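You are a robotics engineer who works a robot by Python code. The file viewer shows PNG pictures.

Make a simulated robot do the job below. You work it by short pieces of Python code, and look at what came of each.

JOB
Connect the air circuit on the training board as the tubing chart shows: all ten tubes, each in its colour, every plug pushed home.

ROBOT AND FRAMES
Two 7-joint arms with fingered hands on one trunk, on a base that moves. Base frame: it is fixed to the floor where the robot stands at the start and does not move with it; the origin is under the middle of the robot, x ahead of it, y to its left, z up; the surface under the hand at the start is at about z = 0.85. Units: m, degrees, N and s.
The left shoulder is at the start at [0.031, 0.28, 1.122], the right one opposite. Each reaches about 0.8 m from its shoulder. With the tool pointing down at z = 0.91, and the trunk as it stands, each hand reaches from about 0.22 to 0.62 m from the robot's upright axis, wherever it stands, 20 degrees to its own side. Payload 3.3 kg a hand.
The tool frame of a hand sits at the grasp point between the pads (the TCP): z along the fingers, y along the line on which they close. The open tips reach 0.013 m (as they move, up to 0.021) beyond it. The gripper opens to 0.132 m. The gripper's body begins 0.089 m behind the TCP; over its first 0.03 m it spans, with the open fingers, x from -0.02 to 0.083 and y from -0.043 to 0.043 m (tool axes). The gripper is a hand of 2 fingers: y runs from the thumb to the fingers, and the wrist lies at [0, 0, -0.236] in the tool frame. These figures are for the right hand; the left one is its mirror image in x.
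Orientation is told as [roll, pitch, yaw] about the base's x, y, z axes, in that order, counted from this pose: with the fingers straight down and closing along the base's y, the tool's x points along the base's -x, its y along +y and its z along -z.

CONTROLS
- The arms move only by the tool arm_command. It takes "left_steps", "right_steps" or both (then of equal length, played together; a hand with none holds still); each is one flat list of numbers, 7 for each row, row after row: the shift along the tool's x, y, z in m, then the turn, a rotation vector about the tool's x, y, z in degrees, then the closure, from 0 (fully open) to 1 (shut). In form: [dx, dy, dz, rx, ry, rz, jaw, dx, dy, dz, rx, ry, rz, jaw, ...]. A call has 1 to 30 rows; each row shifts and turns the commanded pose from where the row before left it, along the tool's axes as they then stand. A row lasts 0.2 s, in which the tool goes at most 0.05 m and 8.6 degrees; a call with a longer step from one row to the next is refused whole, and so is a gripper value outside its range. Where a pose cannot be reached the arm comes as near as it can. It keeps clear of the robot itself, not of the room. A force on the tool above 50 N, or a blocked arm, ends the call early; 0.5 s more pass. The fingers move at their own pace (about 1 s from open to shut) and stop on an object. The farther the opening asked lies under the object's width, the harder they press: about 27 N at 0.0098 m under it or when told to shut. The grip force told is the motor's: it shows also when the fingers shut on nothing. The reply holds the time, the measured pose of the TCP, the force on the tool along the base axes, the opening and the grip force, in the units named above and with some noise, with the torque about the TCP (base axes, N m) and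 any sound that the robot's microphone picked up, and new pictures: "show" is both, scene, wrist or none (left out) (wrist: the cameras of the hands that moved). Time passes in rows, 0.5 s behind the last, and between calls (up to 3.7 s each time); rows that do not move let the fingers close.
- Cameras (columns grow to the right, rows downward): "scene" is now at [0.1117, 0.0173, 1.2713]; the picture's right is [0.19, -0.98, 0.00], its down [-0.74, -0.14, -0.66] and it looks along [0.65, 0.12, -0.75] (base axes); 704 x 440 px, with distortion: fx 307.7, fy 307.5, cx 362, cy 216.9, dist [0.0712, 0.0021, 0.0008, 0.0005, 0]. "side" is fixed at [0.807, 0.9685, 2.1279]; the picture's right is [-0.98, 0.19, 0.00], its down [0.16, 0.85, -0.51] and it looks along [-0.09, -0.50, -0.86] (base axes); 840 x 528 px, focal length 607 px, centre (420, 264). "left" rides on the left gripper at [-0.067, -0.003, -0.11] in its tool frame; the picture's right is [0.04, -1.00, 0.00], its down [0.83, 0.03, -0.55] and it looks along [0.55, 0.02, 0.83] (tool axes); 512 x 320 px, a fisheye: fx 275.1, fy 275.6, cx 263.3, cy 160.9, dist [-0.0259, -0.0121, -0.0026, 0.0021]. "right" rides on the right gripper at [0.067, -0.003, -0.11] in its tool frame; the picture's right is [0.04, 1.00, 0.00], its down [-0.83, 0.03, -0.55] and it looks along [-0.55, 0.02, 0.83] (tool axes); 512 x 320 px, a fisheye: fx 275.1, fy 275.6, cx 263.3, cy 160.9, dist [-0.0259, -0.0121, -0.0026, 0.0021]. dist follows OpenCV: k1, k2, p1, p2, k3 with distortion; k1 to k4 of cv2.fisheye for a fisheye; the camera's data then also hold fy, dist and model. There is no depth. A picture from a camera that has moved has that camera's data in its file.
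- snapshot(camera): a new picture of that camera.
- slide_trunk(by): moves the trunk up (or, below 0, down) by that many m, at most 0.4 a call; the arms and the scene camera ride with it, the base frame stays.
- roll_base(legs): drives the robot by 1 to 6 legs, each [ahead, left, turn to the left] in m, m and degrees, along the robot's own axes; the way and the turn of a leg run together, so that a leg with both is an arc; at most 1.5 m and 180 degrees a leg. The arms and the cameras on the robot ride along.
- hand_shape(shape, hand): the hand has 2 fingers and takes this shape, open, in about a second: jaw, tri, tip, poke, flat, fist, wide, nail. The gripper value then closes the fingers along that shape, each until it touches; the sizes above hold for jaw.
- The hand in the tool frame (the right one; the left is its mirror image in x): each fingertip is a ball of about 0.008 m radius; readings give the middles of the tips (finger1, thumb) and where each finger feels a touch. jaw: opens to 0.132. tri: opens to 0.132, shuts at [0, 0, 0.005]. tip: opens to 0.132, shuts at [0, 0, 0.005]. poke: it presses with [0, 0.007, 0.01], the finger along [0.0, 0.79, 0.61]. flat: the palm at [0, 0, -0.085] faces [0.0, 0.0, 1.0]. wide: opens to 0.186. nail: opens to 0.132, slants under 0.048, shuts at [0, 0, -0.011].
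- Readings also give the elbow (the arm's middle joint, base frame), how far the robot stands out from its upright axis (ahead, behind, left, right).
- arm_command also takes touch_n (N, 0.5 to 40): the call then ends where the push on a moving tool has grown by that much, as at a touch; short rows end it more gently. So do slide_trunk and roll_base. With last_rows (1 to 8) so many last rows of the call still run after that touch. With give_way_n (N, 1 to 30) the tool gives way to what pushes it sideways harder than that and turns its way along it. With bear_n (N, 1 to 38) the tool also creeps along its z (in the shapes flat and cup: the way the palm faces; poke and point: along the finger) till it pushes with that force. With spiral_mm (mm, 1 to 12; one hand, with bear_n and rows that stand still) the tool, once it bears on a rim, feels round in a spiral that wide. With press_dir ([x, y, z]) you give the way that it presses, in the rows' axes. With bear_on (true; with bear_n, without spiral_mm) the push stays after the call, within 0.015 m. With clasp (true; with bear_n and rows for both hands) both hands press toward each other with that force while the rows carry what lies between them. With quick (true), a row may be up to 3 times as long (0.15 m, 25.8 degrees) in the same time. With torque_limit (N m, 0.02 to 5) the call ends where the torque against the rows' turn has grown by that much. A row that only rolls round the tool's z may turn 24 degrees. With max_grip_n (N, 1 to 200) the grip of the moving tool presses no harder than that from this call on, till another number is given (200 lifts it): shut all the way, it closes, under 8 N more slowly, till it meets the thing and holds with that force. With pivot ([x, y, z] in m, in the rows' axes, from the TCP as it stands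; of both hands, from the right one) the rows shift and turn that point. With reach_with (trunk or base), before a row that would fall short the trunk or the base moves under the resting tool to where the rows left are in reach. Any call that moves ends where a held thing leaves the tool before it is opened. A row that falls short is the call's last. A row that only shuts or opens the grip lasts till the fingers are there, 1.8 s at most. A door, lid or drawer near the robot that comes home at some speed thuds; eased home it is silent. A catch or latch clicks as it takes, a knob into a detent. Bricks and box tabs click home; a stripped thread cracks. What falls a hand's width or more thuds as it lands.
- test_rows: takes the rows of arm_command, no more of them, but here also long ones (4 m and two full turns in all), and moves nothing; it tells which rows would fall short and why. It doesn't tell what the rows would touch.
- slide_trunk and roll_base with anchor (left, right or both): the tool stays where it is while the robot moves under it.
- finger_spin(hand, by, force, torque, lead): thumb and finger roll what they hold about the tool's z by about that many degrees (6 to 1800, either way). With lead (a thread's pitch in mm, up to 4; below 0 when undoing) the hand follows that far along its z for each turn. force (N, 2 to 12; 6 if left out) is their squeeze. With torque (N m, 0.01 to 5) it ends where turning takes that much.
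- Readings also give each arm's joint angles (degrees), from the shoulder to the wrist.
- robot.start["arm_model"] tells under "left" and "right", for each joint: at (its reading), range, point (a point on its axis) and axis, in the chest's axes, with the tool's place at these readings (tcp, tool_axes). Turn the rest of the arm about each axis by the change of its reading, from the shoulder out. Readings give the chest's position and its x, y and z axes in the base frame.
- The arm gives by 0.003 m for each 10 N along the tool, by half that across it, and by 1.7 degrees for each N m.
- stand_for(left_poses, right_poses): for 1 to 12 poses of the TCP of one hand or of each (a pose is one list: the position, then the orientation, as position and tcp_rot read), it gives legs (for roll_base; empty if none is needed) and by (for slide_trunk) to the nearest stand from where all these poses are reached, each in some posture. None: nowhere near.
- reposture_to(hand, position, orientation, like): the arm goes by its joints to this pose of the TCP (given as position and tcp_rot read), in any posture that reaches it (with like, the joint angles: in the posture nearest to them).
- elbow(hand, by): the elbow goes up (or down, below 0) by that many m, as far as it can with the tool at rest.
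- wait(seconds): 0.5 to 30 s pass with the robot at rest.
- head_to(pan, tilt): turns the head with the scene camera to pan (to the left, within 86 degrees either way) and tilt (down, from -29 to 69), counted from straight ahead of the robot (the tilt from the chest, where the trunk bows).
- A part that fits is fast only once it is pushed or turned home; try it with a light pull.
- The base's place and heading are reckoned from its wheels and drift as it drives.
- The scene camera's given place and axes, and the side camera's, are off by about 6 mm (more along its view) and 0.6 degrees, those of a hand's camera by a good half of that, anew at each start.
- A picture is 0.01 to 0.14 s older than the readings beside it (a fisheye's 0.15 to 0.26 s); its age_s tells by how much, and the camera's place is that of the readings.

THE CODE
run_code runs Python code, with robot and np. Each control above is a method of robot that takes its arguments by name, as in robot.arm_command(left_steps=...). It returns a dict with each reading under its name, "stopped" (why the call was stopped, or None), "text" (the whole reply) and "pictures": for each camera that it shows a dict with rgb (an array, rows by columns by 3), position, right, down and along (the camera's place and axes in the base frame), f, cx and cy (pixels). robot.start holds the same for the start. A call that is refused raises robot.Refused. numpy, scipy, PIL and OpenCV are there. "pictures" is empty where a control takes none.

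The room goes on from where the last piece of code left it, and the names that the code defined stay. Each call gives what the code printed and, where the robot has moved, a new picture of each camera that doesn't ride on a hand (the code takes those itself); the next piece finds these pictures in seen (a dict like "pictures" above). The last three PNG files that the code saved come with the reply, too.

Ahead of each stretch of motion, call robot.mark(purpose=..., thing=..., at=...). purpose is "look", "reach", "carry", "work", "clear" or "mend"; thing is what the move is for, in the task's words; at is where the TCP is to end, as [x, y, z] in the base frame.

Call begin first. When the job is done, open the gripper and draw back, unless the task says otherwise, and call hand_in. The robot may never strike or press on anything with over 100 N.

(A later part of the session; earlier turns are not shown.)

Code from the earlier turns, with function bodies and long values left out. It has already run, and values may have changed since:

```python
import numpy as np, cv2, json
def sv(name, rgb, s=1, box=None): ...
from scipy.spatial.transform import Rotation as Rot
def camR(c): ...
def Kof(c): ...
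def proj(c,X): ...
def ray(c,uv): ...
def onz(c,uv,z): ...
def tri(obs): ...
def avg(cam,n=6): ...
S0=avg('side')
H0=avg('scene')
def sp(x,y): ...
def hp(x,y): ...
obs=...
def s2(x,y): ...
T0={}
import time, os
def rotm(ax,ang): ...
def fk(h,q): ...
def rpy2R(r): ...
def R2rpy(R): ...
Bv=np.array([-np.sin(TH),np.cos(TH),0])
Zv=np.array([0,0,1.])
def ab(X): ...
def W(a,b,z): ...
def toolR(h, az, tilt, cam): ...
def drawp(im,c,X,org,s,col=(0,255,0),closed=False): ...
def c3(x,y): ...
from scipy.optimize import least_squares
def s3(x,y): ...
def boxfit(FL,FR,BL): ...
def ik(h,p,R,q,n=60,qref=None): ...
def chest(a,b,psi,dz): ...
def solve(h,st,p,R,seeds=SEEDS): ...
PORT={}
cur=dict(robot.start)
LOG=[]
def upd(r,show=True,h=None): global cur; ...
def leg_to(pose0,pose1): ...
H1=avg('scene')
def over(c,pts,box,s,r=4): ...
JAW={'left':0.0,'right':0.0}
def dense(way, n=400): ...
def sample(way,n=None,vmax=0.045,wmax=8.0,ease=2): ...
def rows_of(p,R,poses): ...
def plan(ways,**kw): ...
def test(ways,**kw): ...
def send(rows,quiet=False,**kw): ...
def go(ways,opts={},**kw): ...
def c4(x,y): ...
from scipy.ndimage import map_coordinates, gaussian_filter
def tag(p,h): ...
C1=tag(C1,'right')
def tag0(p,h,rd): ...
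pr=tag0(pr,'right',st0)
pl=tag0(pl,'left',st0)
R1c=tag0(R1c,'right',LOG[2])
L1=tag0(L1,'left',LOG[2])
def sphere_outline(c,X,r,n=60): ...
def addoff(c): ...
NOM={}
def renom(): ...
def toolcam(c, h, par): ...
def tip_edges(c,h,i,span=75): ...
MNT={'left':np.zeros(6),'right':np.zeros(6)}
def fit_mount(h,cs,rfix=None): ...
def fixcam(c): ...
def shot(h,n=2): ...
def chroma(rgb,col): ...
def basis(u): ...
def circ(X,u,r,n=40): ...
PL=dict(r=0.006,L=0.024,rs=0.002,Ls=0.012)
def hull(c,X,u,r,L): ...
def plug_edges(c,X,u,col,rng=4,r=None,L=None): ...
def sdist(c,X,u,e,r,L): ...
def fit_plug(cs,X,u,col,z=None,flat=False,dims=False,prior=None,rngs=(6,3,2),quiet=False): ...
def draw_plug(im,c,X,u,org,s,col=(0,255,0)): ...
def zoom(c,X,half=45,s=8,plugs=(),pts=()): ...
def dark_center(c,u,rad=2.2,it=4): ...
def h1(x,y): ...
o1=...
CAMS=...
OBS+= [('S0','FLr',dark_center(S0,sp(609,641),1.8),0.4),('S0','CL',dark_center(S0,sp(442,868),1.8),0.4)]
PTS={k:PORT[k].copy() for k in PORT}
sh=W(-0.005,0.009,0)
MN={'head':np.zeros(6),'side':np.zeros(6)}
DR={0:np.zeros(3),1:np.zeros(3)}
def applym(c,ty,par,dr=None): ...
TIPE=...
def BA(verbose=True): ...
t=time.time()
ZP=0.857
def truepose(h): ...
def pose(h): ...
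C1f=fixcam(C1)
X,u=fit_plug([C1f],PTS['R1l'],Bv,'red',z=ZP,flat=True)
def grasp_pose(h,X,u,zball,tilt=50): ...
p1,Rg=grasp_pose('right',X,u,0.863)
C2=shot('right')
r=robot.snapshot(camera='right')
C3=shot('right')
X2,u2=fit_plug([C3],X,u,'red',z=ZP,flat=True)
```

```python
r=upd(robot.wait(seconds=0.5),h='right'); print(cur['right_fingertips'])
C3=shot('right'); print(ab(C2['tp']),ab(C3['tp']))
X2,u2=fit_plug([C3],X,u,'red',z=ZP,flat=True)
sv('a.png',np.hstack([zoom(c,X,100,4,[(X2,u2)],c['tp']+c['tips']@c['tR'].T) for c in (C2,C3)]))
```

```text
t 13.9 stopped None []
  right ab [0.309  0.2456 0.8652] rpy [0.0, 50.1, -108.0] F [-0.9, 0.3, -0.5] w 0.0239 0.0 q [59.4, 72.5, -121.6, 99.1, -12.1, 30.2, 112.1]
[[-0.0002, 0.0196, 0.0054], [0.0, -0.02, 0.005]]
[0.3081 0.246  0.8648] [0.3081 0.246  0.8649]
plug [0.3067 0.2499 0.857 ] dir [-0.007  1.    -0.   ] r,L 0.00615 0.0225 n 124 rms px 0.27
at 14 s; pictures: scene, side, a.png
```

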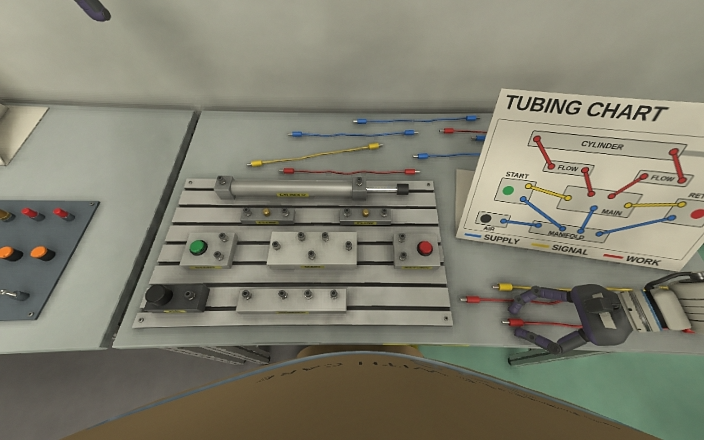

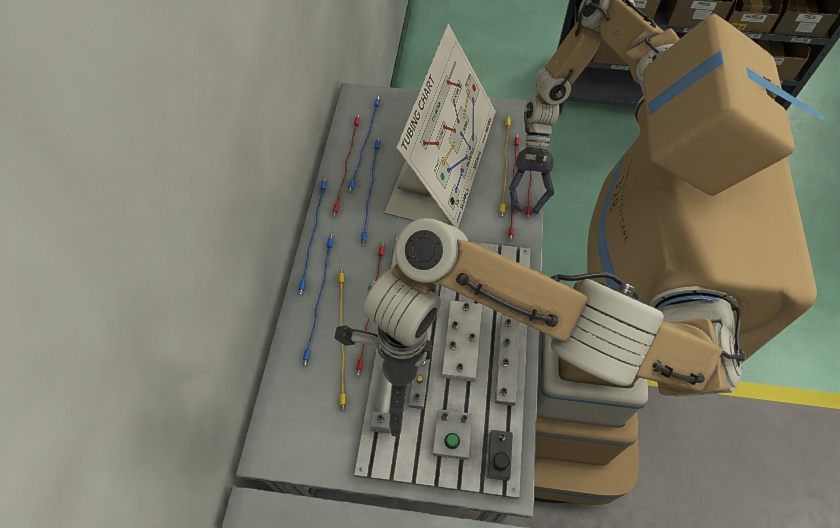

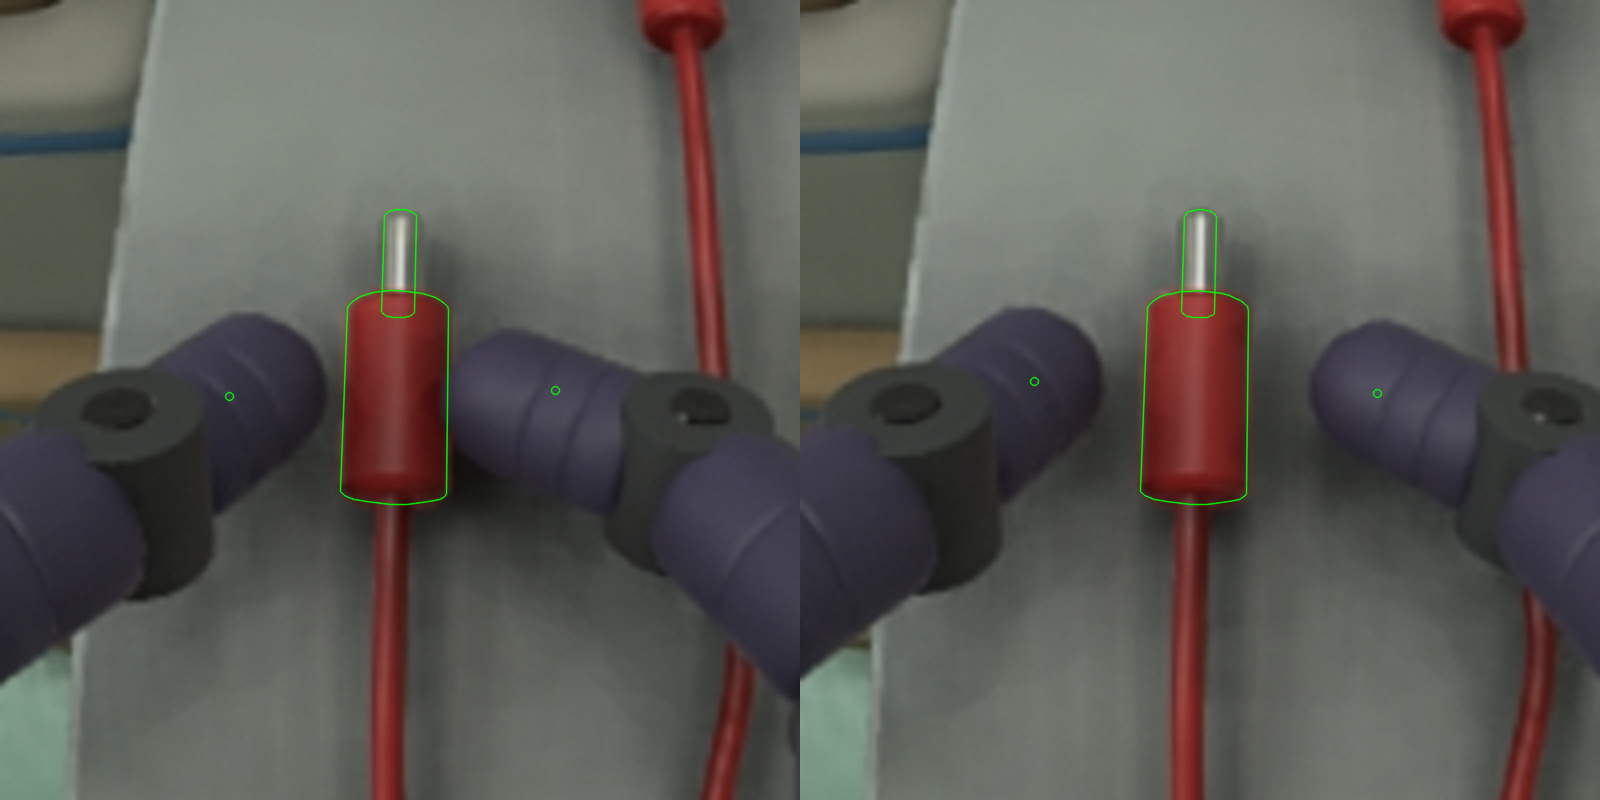

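```python
_dense=dense
def dense(way,n=400):
    P=np.array([w[0] for w in way]); Rs=Rot.from_matrix(np.array([w[1] for w in way])); Jw=np.array([w[2] for w in way],float)
    d=np.maximum(np.linalg.norm(np.diff(P,axis=0),axis=1)/0.045,np.degrees((Rs[:-1].inv()*Rs[1:]).magnitude())/8.0)
    t=np.r_[0,np.cumsum(np.maximum(d,0.05))]; s=np.linspace(0,t[-1],n)
    Pp,Rr,_=_dense(way,n)
    return Pp,Rr,Jw[np.clip(np.searchsorted(t,s,'left'),1,len(t)-1)]
_sample=sample
def sample(way,n=None,vmax=0.045,wmax=8.0,ease=2):
    out=_sample(way,n,vmax,wmax,ease); js=np.array([w[2] for w in way[1:]])
    return [(p,R,js[np.argmin(np.abs(js-j))]) for p,R,j in out]
def line(h,d,n,jaw=None,**kw):
    p,R=pose(h); row=list(R.T@np.asarray(d)/n)+[0,0,0,JAW[h] if jaw is None else jaw]
    return send({h:np.array([row]*n)},**kw)
def ballz(h): 
    p,R=pose(h); return ab(p+np.array(cur[h+'_fingertips'])@R.T)
r=line('right',W(-0.0008,0,-0.005),5,touch_n=2); print(ballz('right')); print([l for l in r['text'].split('\n') if 'touch' in l])
```

```text
t 15.4 stopped stopped in row 5 (right hand): the force on the tool changed by as much as was asked; the commanded pose now lies on the row's line, as far along as the tool got ["right joints allow a turn about the tool's z of: [60.0, -290.0]", "stopped in row 5 (right hand): the force on the tool changed by as much as was asked; the commanded pose now lies on the row's line, as far along as the tool got"]
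  right ab [0.3075 0.2442 0.8637] rpy [-0.1, 50.1, -108.1] F [0.8, 0.4, 1.3] w 0.0243 0.1 q [58.9, 72.3, -121.6, 98.6, -11.8, 30.4, 112.0]
[[0.327  0.2486 0.8588]
 [0.2873 0.2473 0.8598]]
['right_touch: [-, [-0.0052, -0.0222, 0.0145]]']
at 15 s; pictures: scene, side
```

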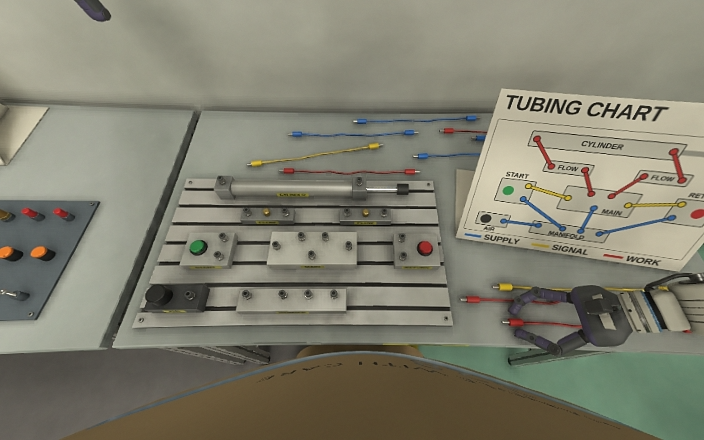

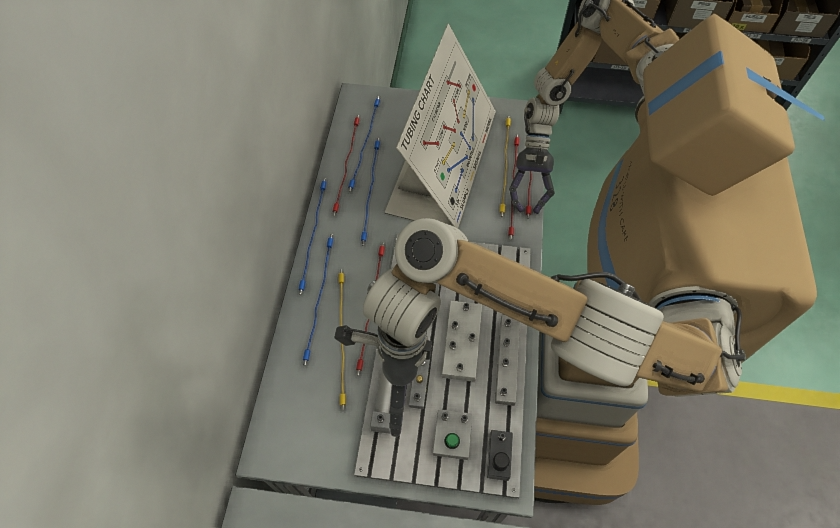

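```python
r=send({'right':np.array([[0,0,0,0,0,0,1.0]])}); print(cur['right_fingertips'],cur.get('right_touch'),ballz('right'))
C4=shot('right'); X2,u2=fit_plug([C4],X,u,'red',z=ZP,flat=True)
print('in tool',C4['tR'].T@(X2-C4['tp']),C4['tR'].T@u2)
sv('a.png',zoom(C4,X,60,8,[(X2,u2)],C4['tp']+C4['tips']@C4['tR'].T))
```

```text
t 16.1 stopped None ["right joints allow a turn about the tool's z of: [60.0, -290.0]"]
  right ab [0.307  0.2441 0.8639] rpy [-0.2, 50.1, -108.1] F [-0.3, -0.5, 2.2] w 0.0087 4.1 q [59.0, 72.3, -121.6, 98.6, -11.9, 30.5, 112.0]
[[-0.0004, 0.0133, 0.0063], [0.0002, -0.0135, 0.0046]] [[-0.0016, 0.0066, 0.0081], [-0.0041, -0.0132, 0.0122]] [[0.3202 0.2491 0.8582]
 [0.2934 0.2482 0.8599]]
plug [0.3071 0.2491 0.857 ] dir [ 0.002  1.    -0.   ] r,L 0.00615 0.0225 n 122 rms px 0.29
in tool [-0.0014  0.0002  0.0071] [0.6395 0.0022 0.7688]
at 16 s; pictures: scene, side, a.png
```

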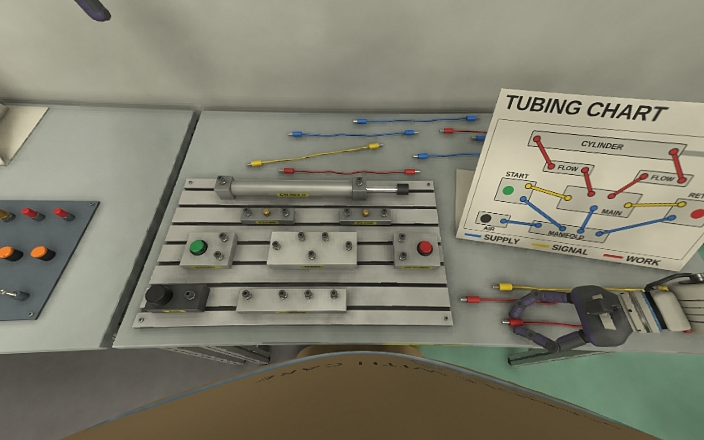

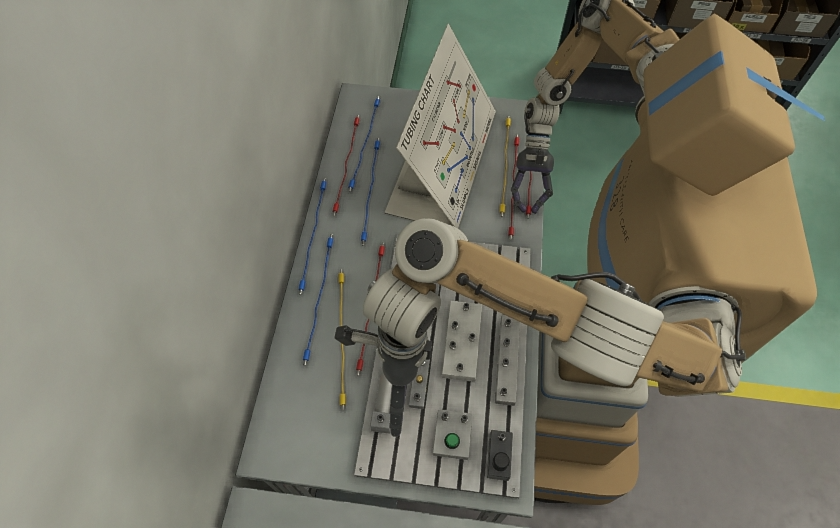

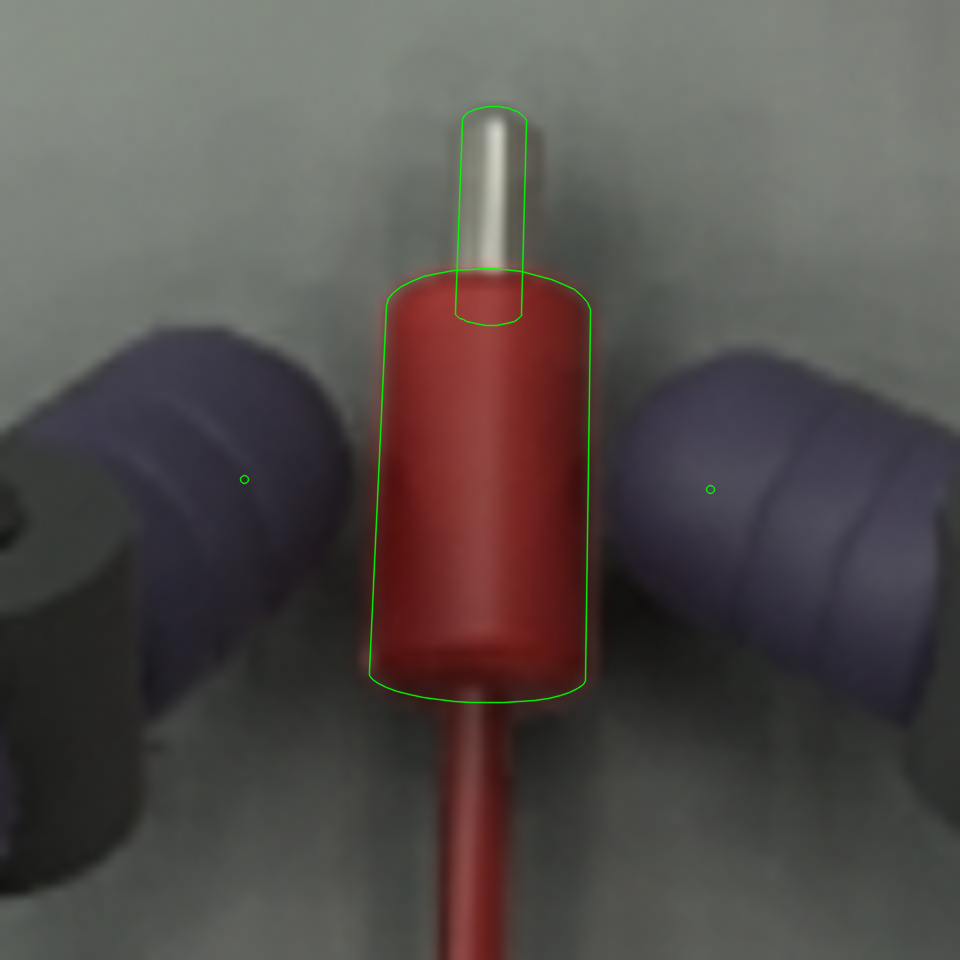

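```python
r=upd(robot.wait(seconds=0.8),h='right'); print(cur['right_fingertips'],cur.get('right_touch'),ballz('right'))
C4=shot('right'); X2,u2=fit_plug([C4],X,u,'red',z=ZP,flat=True)
print('in tool',C4['tR'].T@(X2-C4['tp']),C4['tR'].T@u2)
fit_plug([C4],X,u,'red')
sv('a.png',zoom(C4,X,60,8,[(X2,u2)],C4['tp']+C4['tips']@C4['tR'].T))
```

```text
t 16.9 stopped None []
  right ab [0.3075 0.2442 0.8636] rpy [-0.1, 50.1, -108.0] F [-1.0, 0.3, 0.1] w 0.0091 12.0 q [58.9, 72.3, -121.6, 98.6, -11.7, 30.4, 111.9]
[[0.0009, 0.0112, 0.005], [0.0, -0.0111, 0.0044]] [[-0.0014, 0.0066, 0.0052], [-0.0007, -0.0063, 0.0054]] [[0.3185 0.2491 0.8598]
 [0.2962 0.2481 0.8595]]
plug [0.3073 0.2481 0.857 ] dir [-0.015  1.    -0.   ] r,L 0.00615 0.0225 n 79 rms px 0.48
in tool [-0.0019  0.      0.006 ] [ 0.6399 -0.015   0.7683]
plug [0.3073 0.2479 0.8581] dir [-0.01   0.987 -0.157] r,L 0.00615 0.0225 n 79 rms px 0.42
at 17 s; pictures: scene, side, a.png
```

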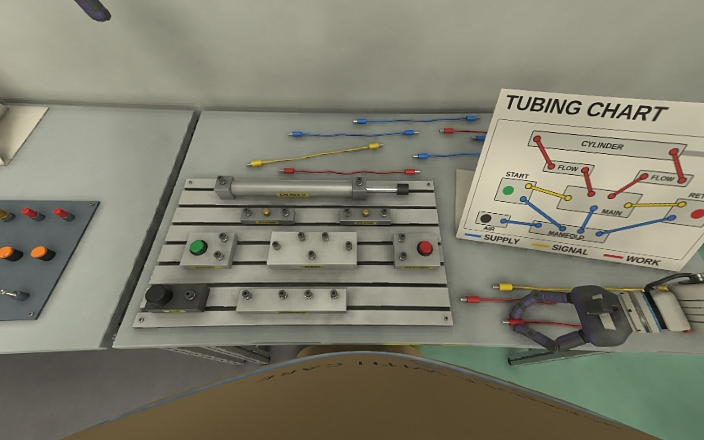

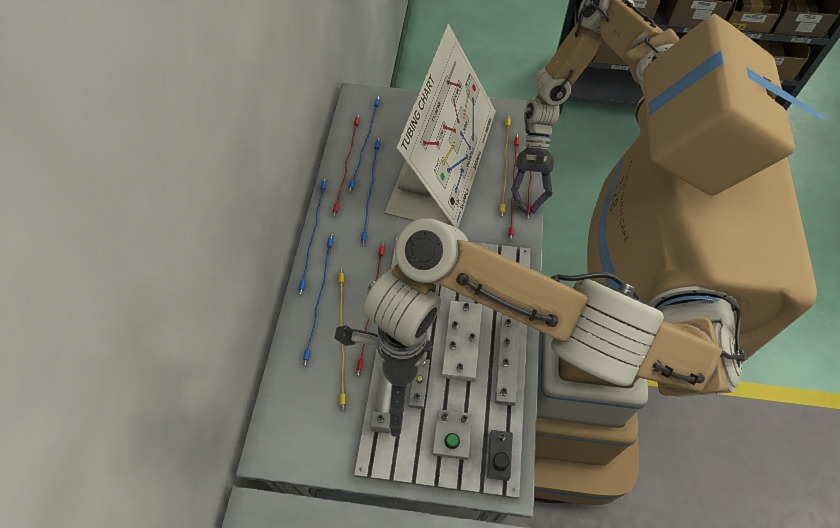

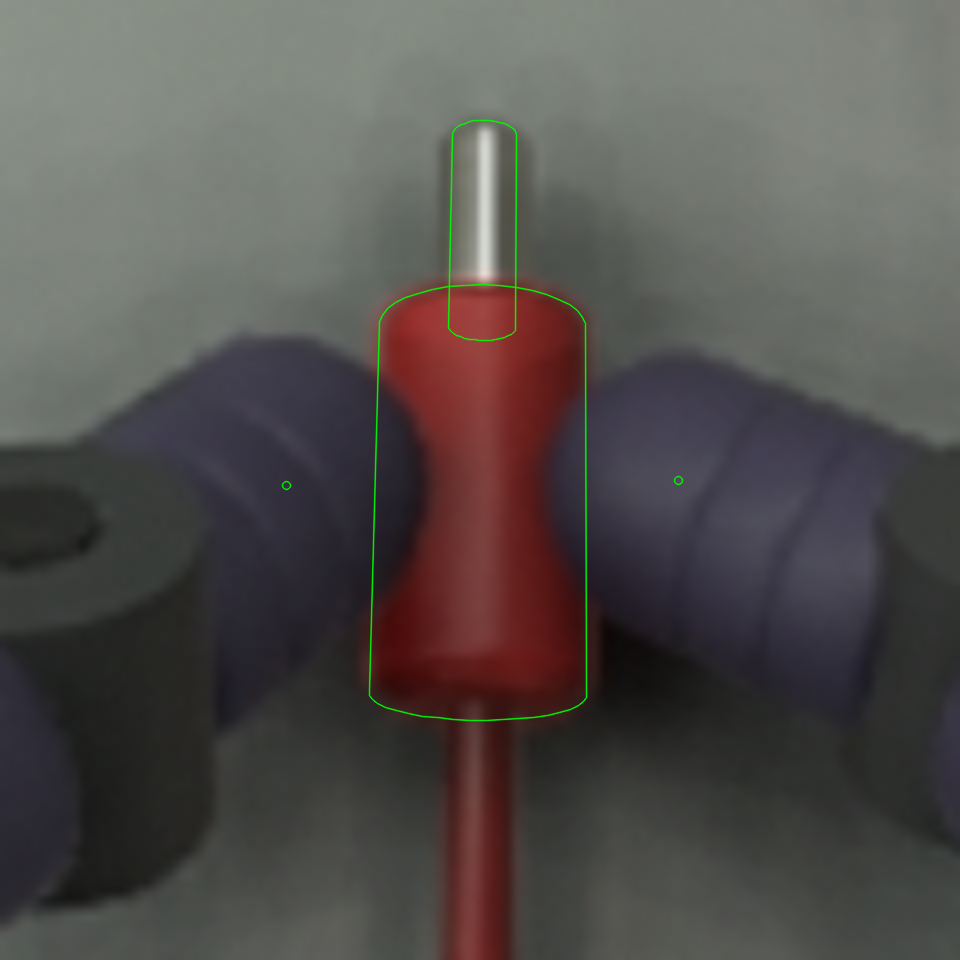

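```python
_pe=plug_edges
def plug_edges(c,X,u,col,rng=4,r=None,L=None):
    e=_pe(c,X,u,col,rng,r,L)
    if 'tips' in c and len(e):
        d=ray(c,e); keep=np.ones(len(e),bool)
        for t in c['tips']:
            B=c['tp']+c['tR']@t if 'intool' not in c else t
            if np.linalg.norm(B-c['position'])<np.linalg.norm(X-c['position'])+0.012:
                keep&=np.linalg.norm(np.cross(d,B-c['position']),axis=1)>0.0088
        e=e[keep]
    return e
X2,u2=fit_plug([C4],X,u,'red',z=ZP,flat=True); fit_plug([C4],X,u,'red')
HOLD={'right':(C4['tR'].T@(X2-C4['tp']),C4['tR'].T@u2)}; print(HOLD)
Ri=toolR('right',30-18,40,'low')
p0,Rn=pose('right')
way=[(p0+[0,0,0.035],Rn,1),(W(0.35,0.25,1.06),Ri,1)]
test({'right':way+[(W(0.45,0.42,1.25),Ri,1)]})
test({'right':way+[(PTS['FRr']+[0,0,0.04],Ri,1)]})
```

```text
plug [0.3073 0.2481 0.857 ] dir [-0.014  1.    -0.   ] r,L 0.00615 0.0225 n 66 rms px 0.4
plug [0.3073 0.2477 0.8587] dir [-0.009  0.984 -0.177] r,L 0.00615 0.0225 n 65 rms px 0.27
{'right': (array([-0.0019,  0.    ,  0.006 ]), array([ 0.6399, -0.0149,  0.7683]))}
27 rows: right hand would fall short: row 12, 13, 14, 15, 16, 17, 18, 19 (row 12: joint 4 at its end (1 is at the shoulder); short by 0.006 m and 7.0 degrees; another posture of the arm reaches the last pose; with reach_with the robot looks for a place from which the rows are in reach)
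right fingertips at the last pose, as now bent (base frame): [[0.557, 0.274, 1.246], [0.561, 0.253, 1.247]]
28 rows: right hand would fall short: row 11, 12, 13, 14, 15, 16, 17, 18, 23, 24, 25, 26, 27, 28 (row 11: joint 4 at its end (1 is at the shoulder); short by 0.009 m and 7.0 degrees; another posture of the arm reaches the last pose; with reach_with the robot looks for a place from which the rows are in reach)
right fingertips at the last pose, as now bent (base frame): [[0.647, 0.317, 0.932], [0.651, 0.295, 0.933]]
at 17 s; pictures: scene, side
```

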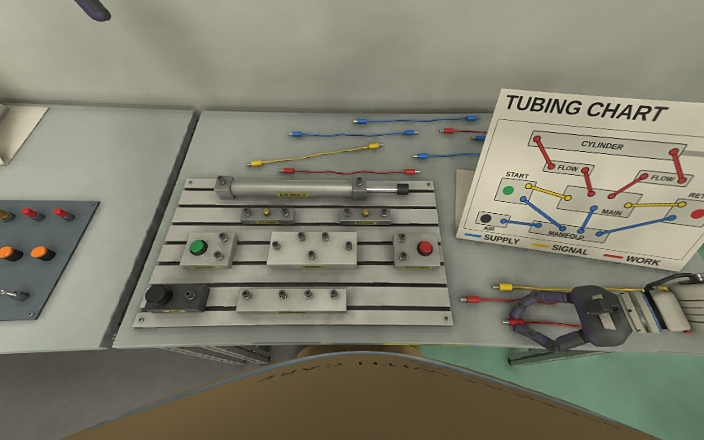

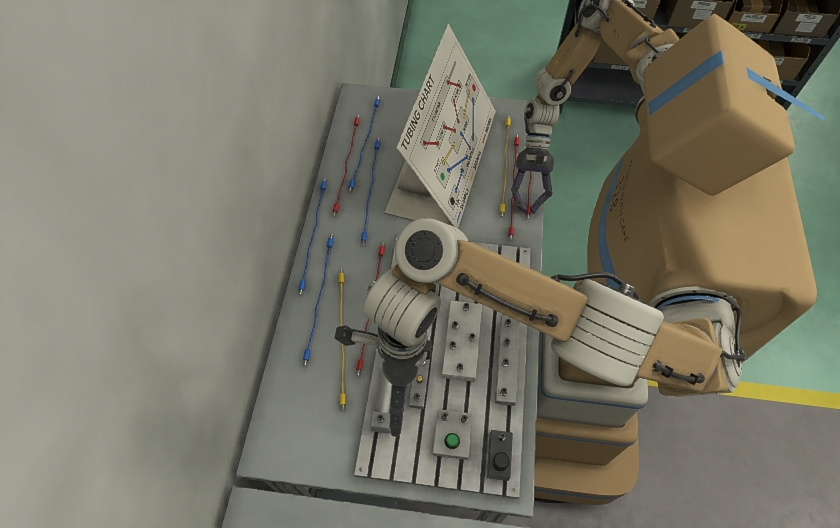

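```python
def mixR(Ra,Rb,f): return Ra@Rot.from_rotvec(f*Rot.from_matrix(Ra.T@Rb).as_rotvec()).as_matrix()
def simpath(h,S,q=None,ch=None):
    c,Rc=ch or (np.array(cur['chest position']),np.array(cur['chest axes']).T)
    q=np.array(cur[h+'_joint angles']) if q is None else q; out=[]
    for p,R,j in S:
        q,e,er=ik(h,Rc.T@(p-c),Rc.T@R,q,n=11); out.append((q,e,er))
    return out
for az in (30,45,60):
    Ri=toolR('right',az-18,40,'low')
    way=[(p0+[0,0,0.035],Rn,1),(W(0.40,0.36,1.04),mixR(Rn,Ri,0.5),1)]
    for end in (W(0.47,0.47,1.24),PTS['FRr']+[0,0,0.05]):
        print(az,ab(end)); test({'right':way+[(end,Ri,1)]})
        rows,S=plan({'right':way+[(end,Ri,1)]}); o=simpath('right',S['right']); print('   mine',o[-1][0].round(),max(x[1] for x in o).round(4))
```

```text
30 [0.47 0.47 1.24]
21 rows: every row is in reach
right fingertips at the last pose, as now bent (base frame): [[0.591, 0.316, 1.237], [0.595, 0.294, 1.237]]
   mine [134.  20. -95. 131. -66.  -3.  87.] 0.0
30 [0.5218 0.4886 0.9458]
21 rows: every row is in reach
right fingertips at the last pose, as now bent (base frame): [[0.647, 0.317, 0.942], [0.651, 0.295, 0.943]]
   mine [  74.   19. -105.  107.  -42.  -50.   36.] 0.0
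45 [0.47 0.47 1.24]
22 rows: every row is in reach
right fingertips at the last pose, as now bent (base frame): [[0.588, 0.315, 1.236], [0.598, 0.296, 1.237]]
   mine [125.  30. -89. 130. -64.  -1.  63.] 0.0
45 [0.5218 0.4886 0.9458]
22 rows: every row is in reach
right fingertips at the last pose, as now bent (base frame): [[0.643, 0.317, 0.942], [0.653, 0.297, 0.943]]
   mine [ 67.  28. -95. 105. -36. -38.   8.] 0.0
60 [0.47 0.47 1.24]
23 rows: every row is in reach
right fingertips at the last pose, as now bent (base frame): [[0.585, 0.315, 1.236], [0.6, 0.298, 1.237]]
   mine [116.  36. -84. 124. -61.   7.  39.] 0.0
60 [0.5218 0.4886 0.9458]
23 rows: every row is in reach
right fingertips at the last pose, as now bent (base frame): [[0.641, 0.316, 0.942], [0.655, 0.299, 0.943]]
   mine [ 66.  31. -91. 100. -37. -22.  -9.] 0.0
at 17 s; pictures: scene, side
```

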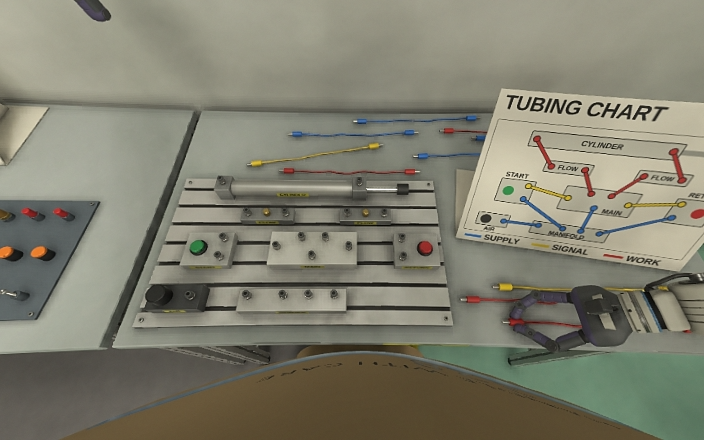

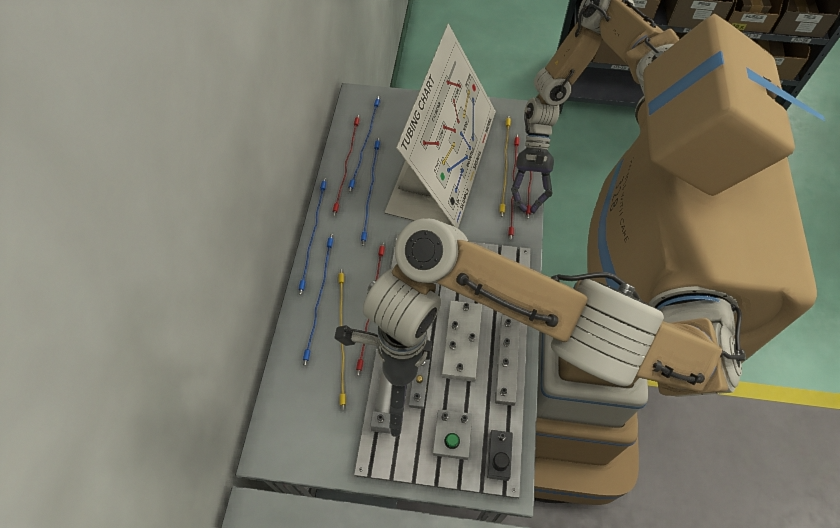

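```python
Ri=toolR('right',40-18,40,'low')
robot.mark(purpose='carry',thing='red tube, to the right FLOW valve',at=list(PTS['FRr']+[0,0,0.015]))
r=go({'right':[(p0+[0,0,0.035],Rn,1),(W(0.40,0.36,1.04),mixR(Rn,Ri,0.5),1)]})
print(cur['right_fingertips'],cur.get('right_touch'))
def intool(c):
    d=toolcam(c['raw'],c['hand'],MNT[c['hand']]); d['intool']=True; return d
def hold_fit(c,col,init=None,show=True):
    h=c['hand']; tc=intool(c); X0,u0=init or HOLD[h]; mid=c['tips'].mean(0)
    X1,u1=fit_plug([tc],X0,u0,col,prior=lambda x,v:np.r_[(x-X0)/0.002,(v-u0)/0.3],quiet=True)
    print('in tool',(X1*1000).round(1),'pitch',round(np.degrees(np.arctan2(u1[0],u1[2])),1),'side',round(np.degrees(np.arcsin(u1[1])),1),'tip',((X1+u1*(PL['L']/2+PL['Ls']))*1000).round(1))
    return X1,u1,tc
C5=shot('right'); X1,u1,tc=hold_fit(C5,'red'); hold_fit(C4,'red')
sv('a.png',np.hstack([zoom(tc,X1,60,8,[(X1,u1)]),over(C5,[],(96,0,416,320),3)]))
sv('b.png',over(avg('scene',2),[],(380,130,704,370),4))
sv('c.png',over(avg('side',2),[],(400,60,620,280),5))
```

```text
t 18.7 stopped stopped in row 7 (right hand): the held thing left the tool; the commanded pose is now the measured one ["right joints allow a turn about the tool's z of: [70.0, -270.0]", 'heard: thud', 'stopped in row 7 (right hand): the held thing left the tool; the commanded pose is now the measured one']
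  right ab [0.3196 0.2641 0.9792] rpy [21.2, 36.0, -74.8] F [-1.3, 0.5, 0.4] w 0.0 17.1 q [78.9, 86.2, -109.0, 127.8, -40.9, 14.3, 100.6]
  err right [-78.2 -95.5 -61. ] 44.86
[[0.0, 0.0062, 0.0051], [-0.0006, -0.0079, 0.005]] [[-0.0014, 0.0066, 0.0052], [-0.0007, -0.0063, 0.0054]]
in tool [-3.  -1.8  7.8] pitch 72.7 side -0.9 tip [20.1 -2.2 15. ]
in tool [-1.1 -0.   4.9] pitch 30.6 side -0.6 tip [11.3 -0.2 25.8]
at 19 s; pictures: scene, side, a.png, b.png, c.png
```

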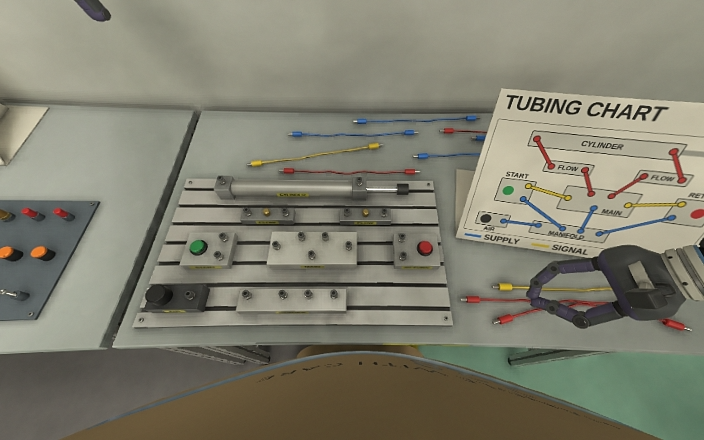

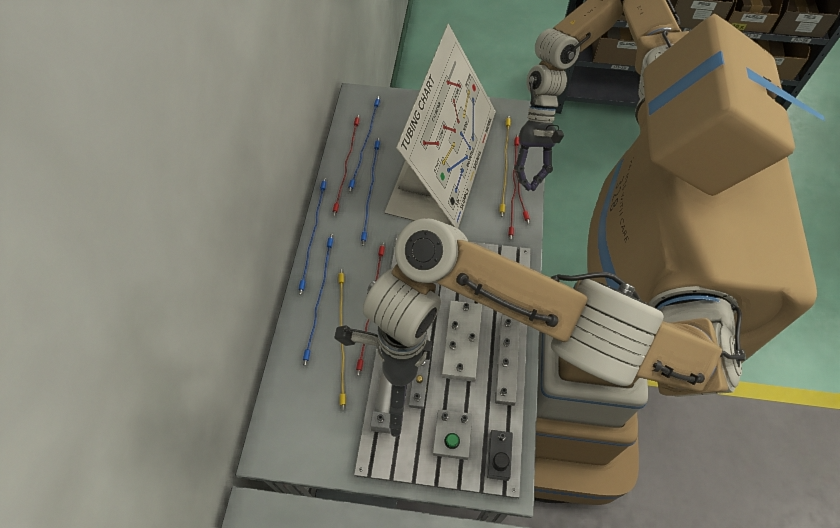

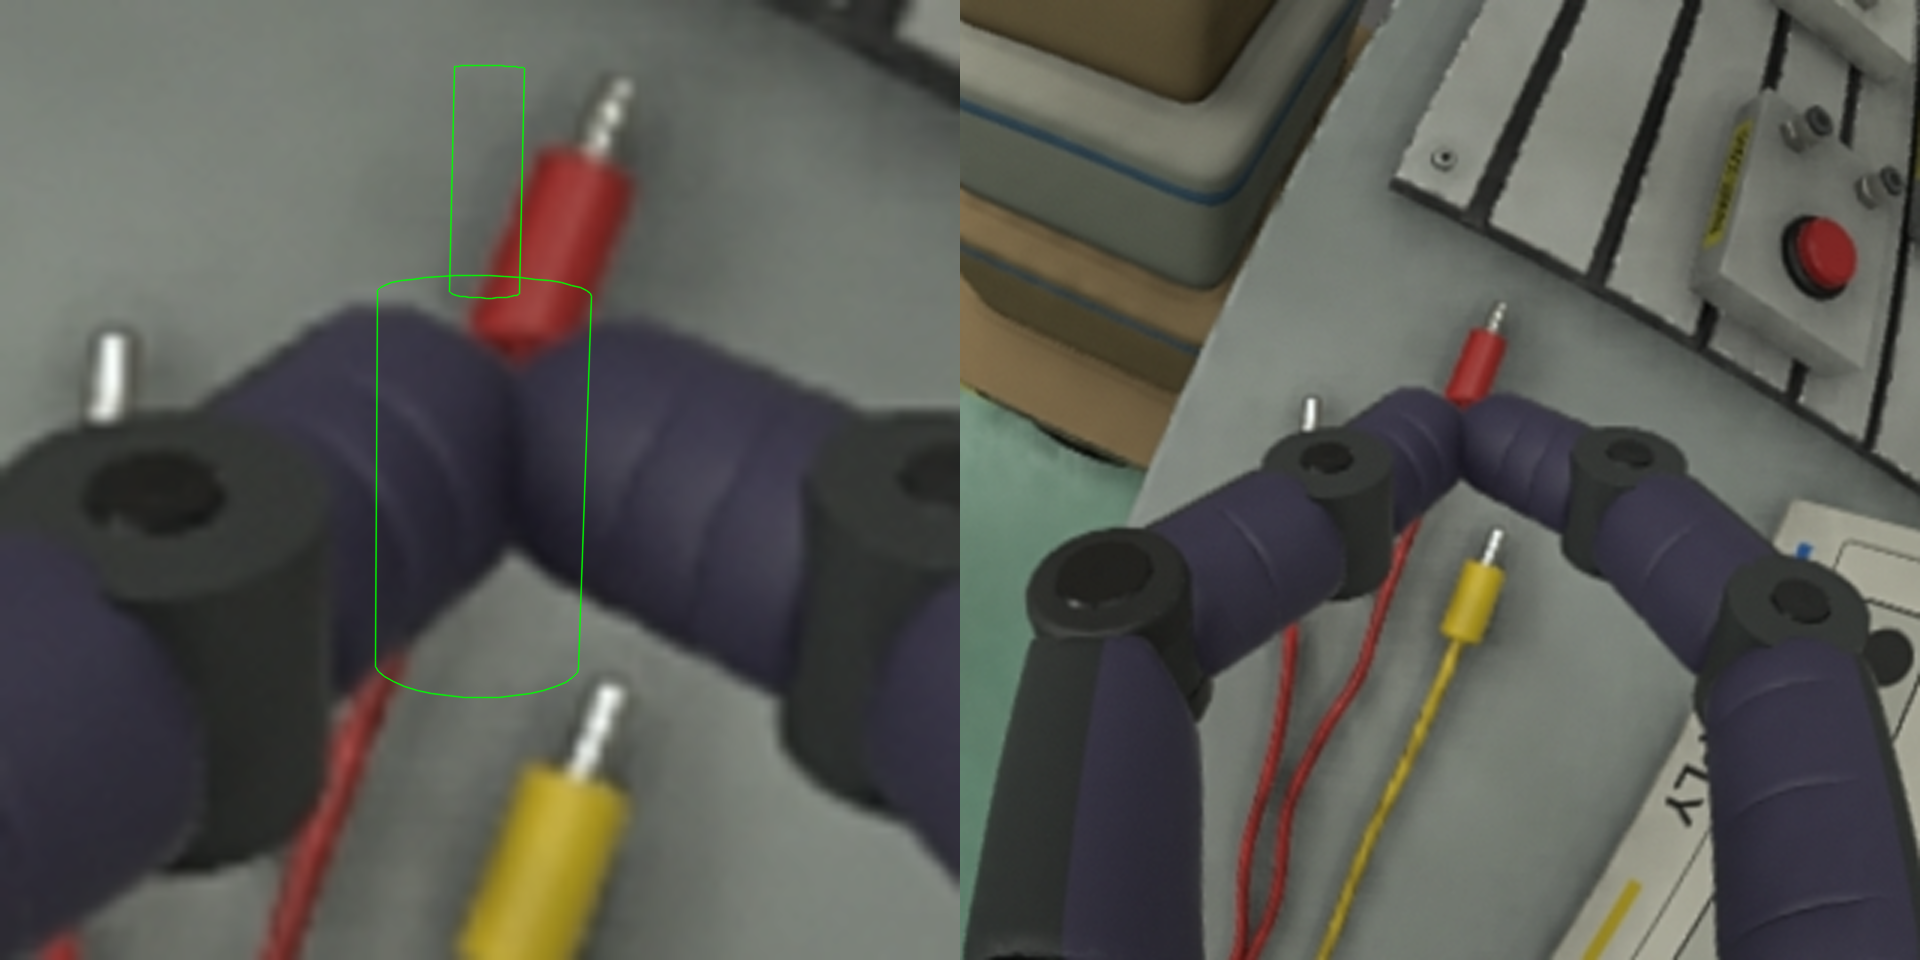

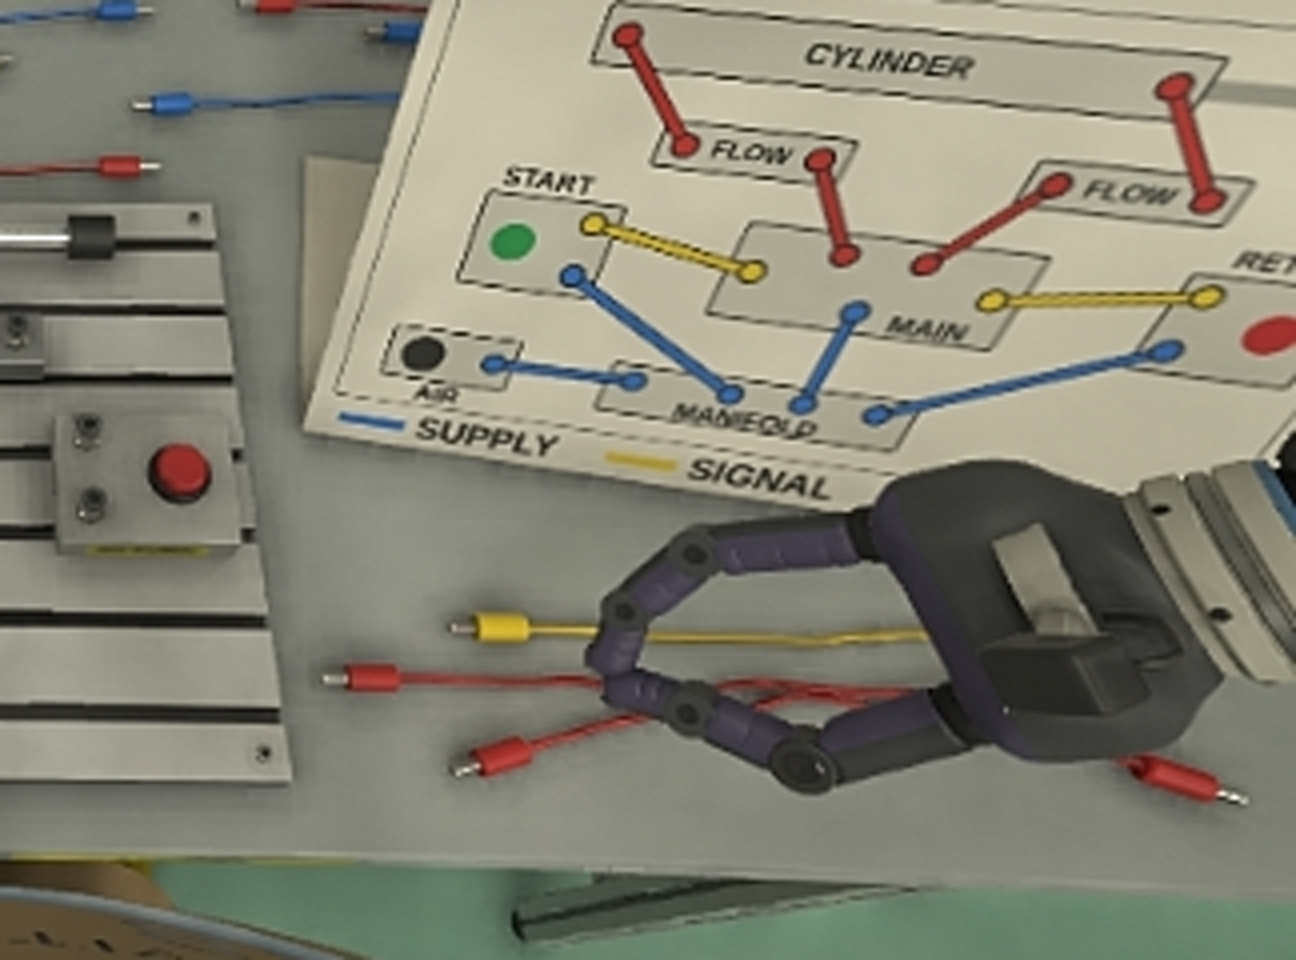

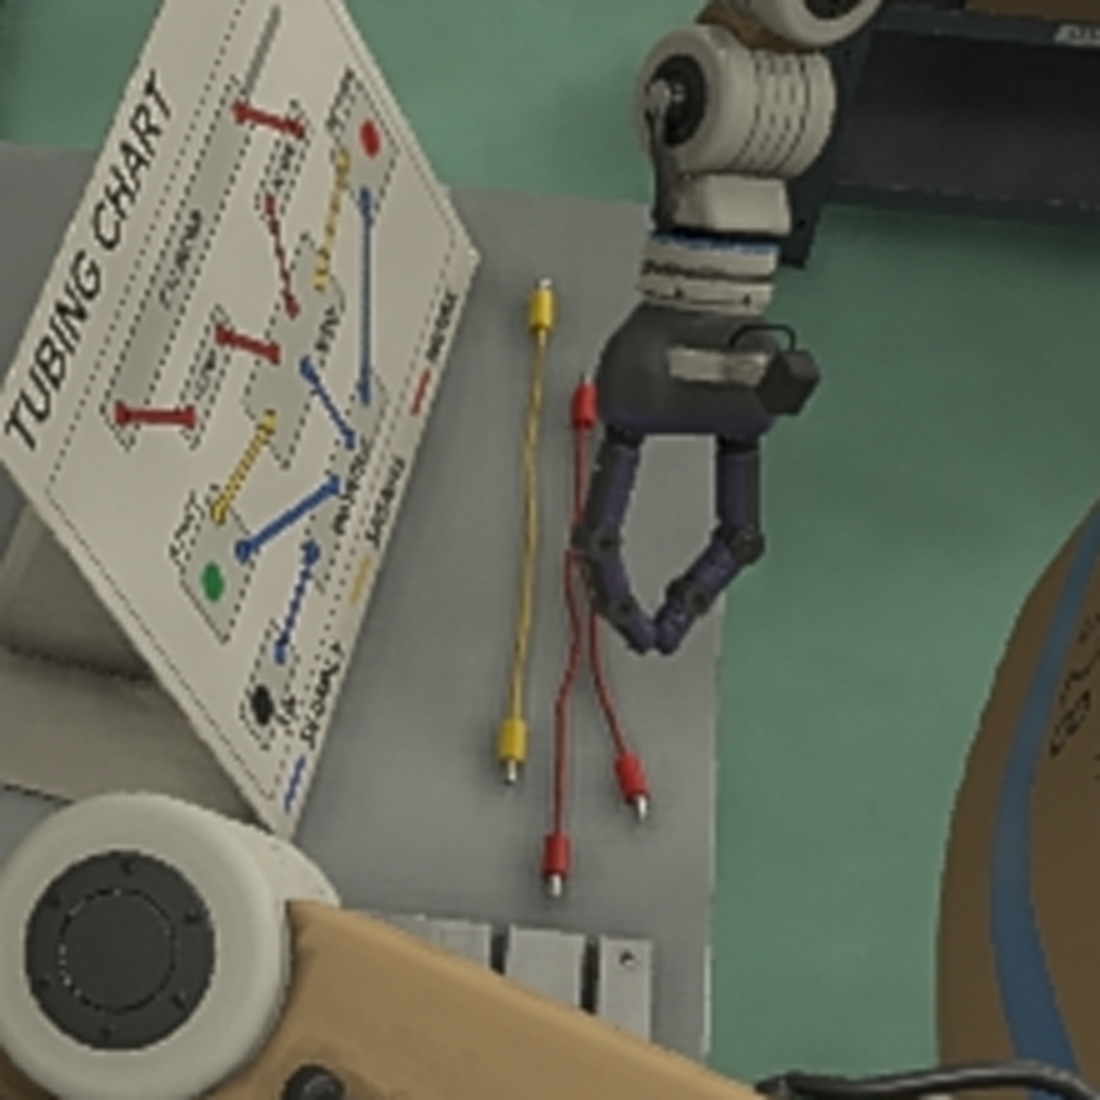

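```python
def head(n=2): return applym(avg('scene',n),'head',MN['head'])
def side(n=2): return applym(avg('side',n),'side',MN['side'])
ZP=0.8562
H=head()
def cp(box,s):
    return lambda x,y:(box[0]+(x+.5)/s-.5,box[1]+(y+.5)/s-.5)
f=cp((380,130),4); X=onz(H,f(504,757),ZP)[0]; u=onz(H,f(455,771),ZP)[0]-X
X,u=fit_plug([H],X,u,'red',z=ZP,flat=True,rngs=(3,2))
pg,Rg=grasp_pose('right',X,u,0.859)
robot.mark(purpose='mend',thing='plug of the red tube that slipped',at=list(pg))
r=go({'right':[(pg+[0,0,0.035]-0.012*u,Rg,0.8)]})
C=shot('right'); X,u=fit_plug([C],X,u,'red',z=ZP,flat=True)
sv('a.png',over(C,[X],(0,0,512,320),3))
```

```text
plug [0.3125 0.2661 0.8562] dir [-0.291  0.957  0.   ] r,L 0.00615 0.0225 n 37 rms px 0.46
t 20.4 stopped None ["right joints allow a turn about the tool's z of: [70.0, -280.0]"]
  right ab [0.3159 0.2496 0.8978] rpy [-0.1, 50.2, -91.0] F [-0.3, -0.1, -0.3] w 0.0254 0.1 q [66.6, 67.7, -113.5, 96.1, -37.5, 36.5, 99.8]
  err right [-0.4 -0.2 -1.1] 0.29
plug [0.3132 0.2667 0.8562] dir [-0.295  0.955 -0.   ] r,L 0.00615 0.0225 n 99 rms px 0.22
at 20 s; pictures: scene, side, a.png
```

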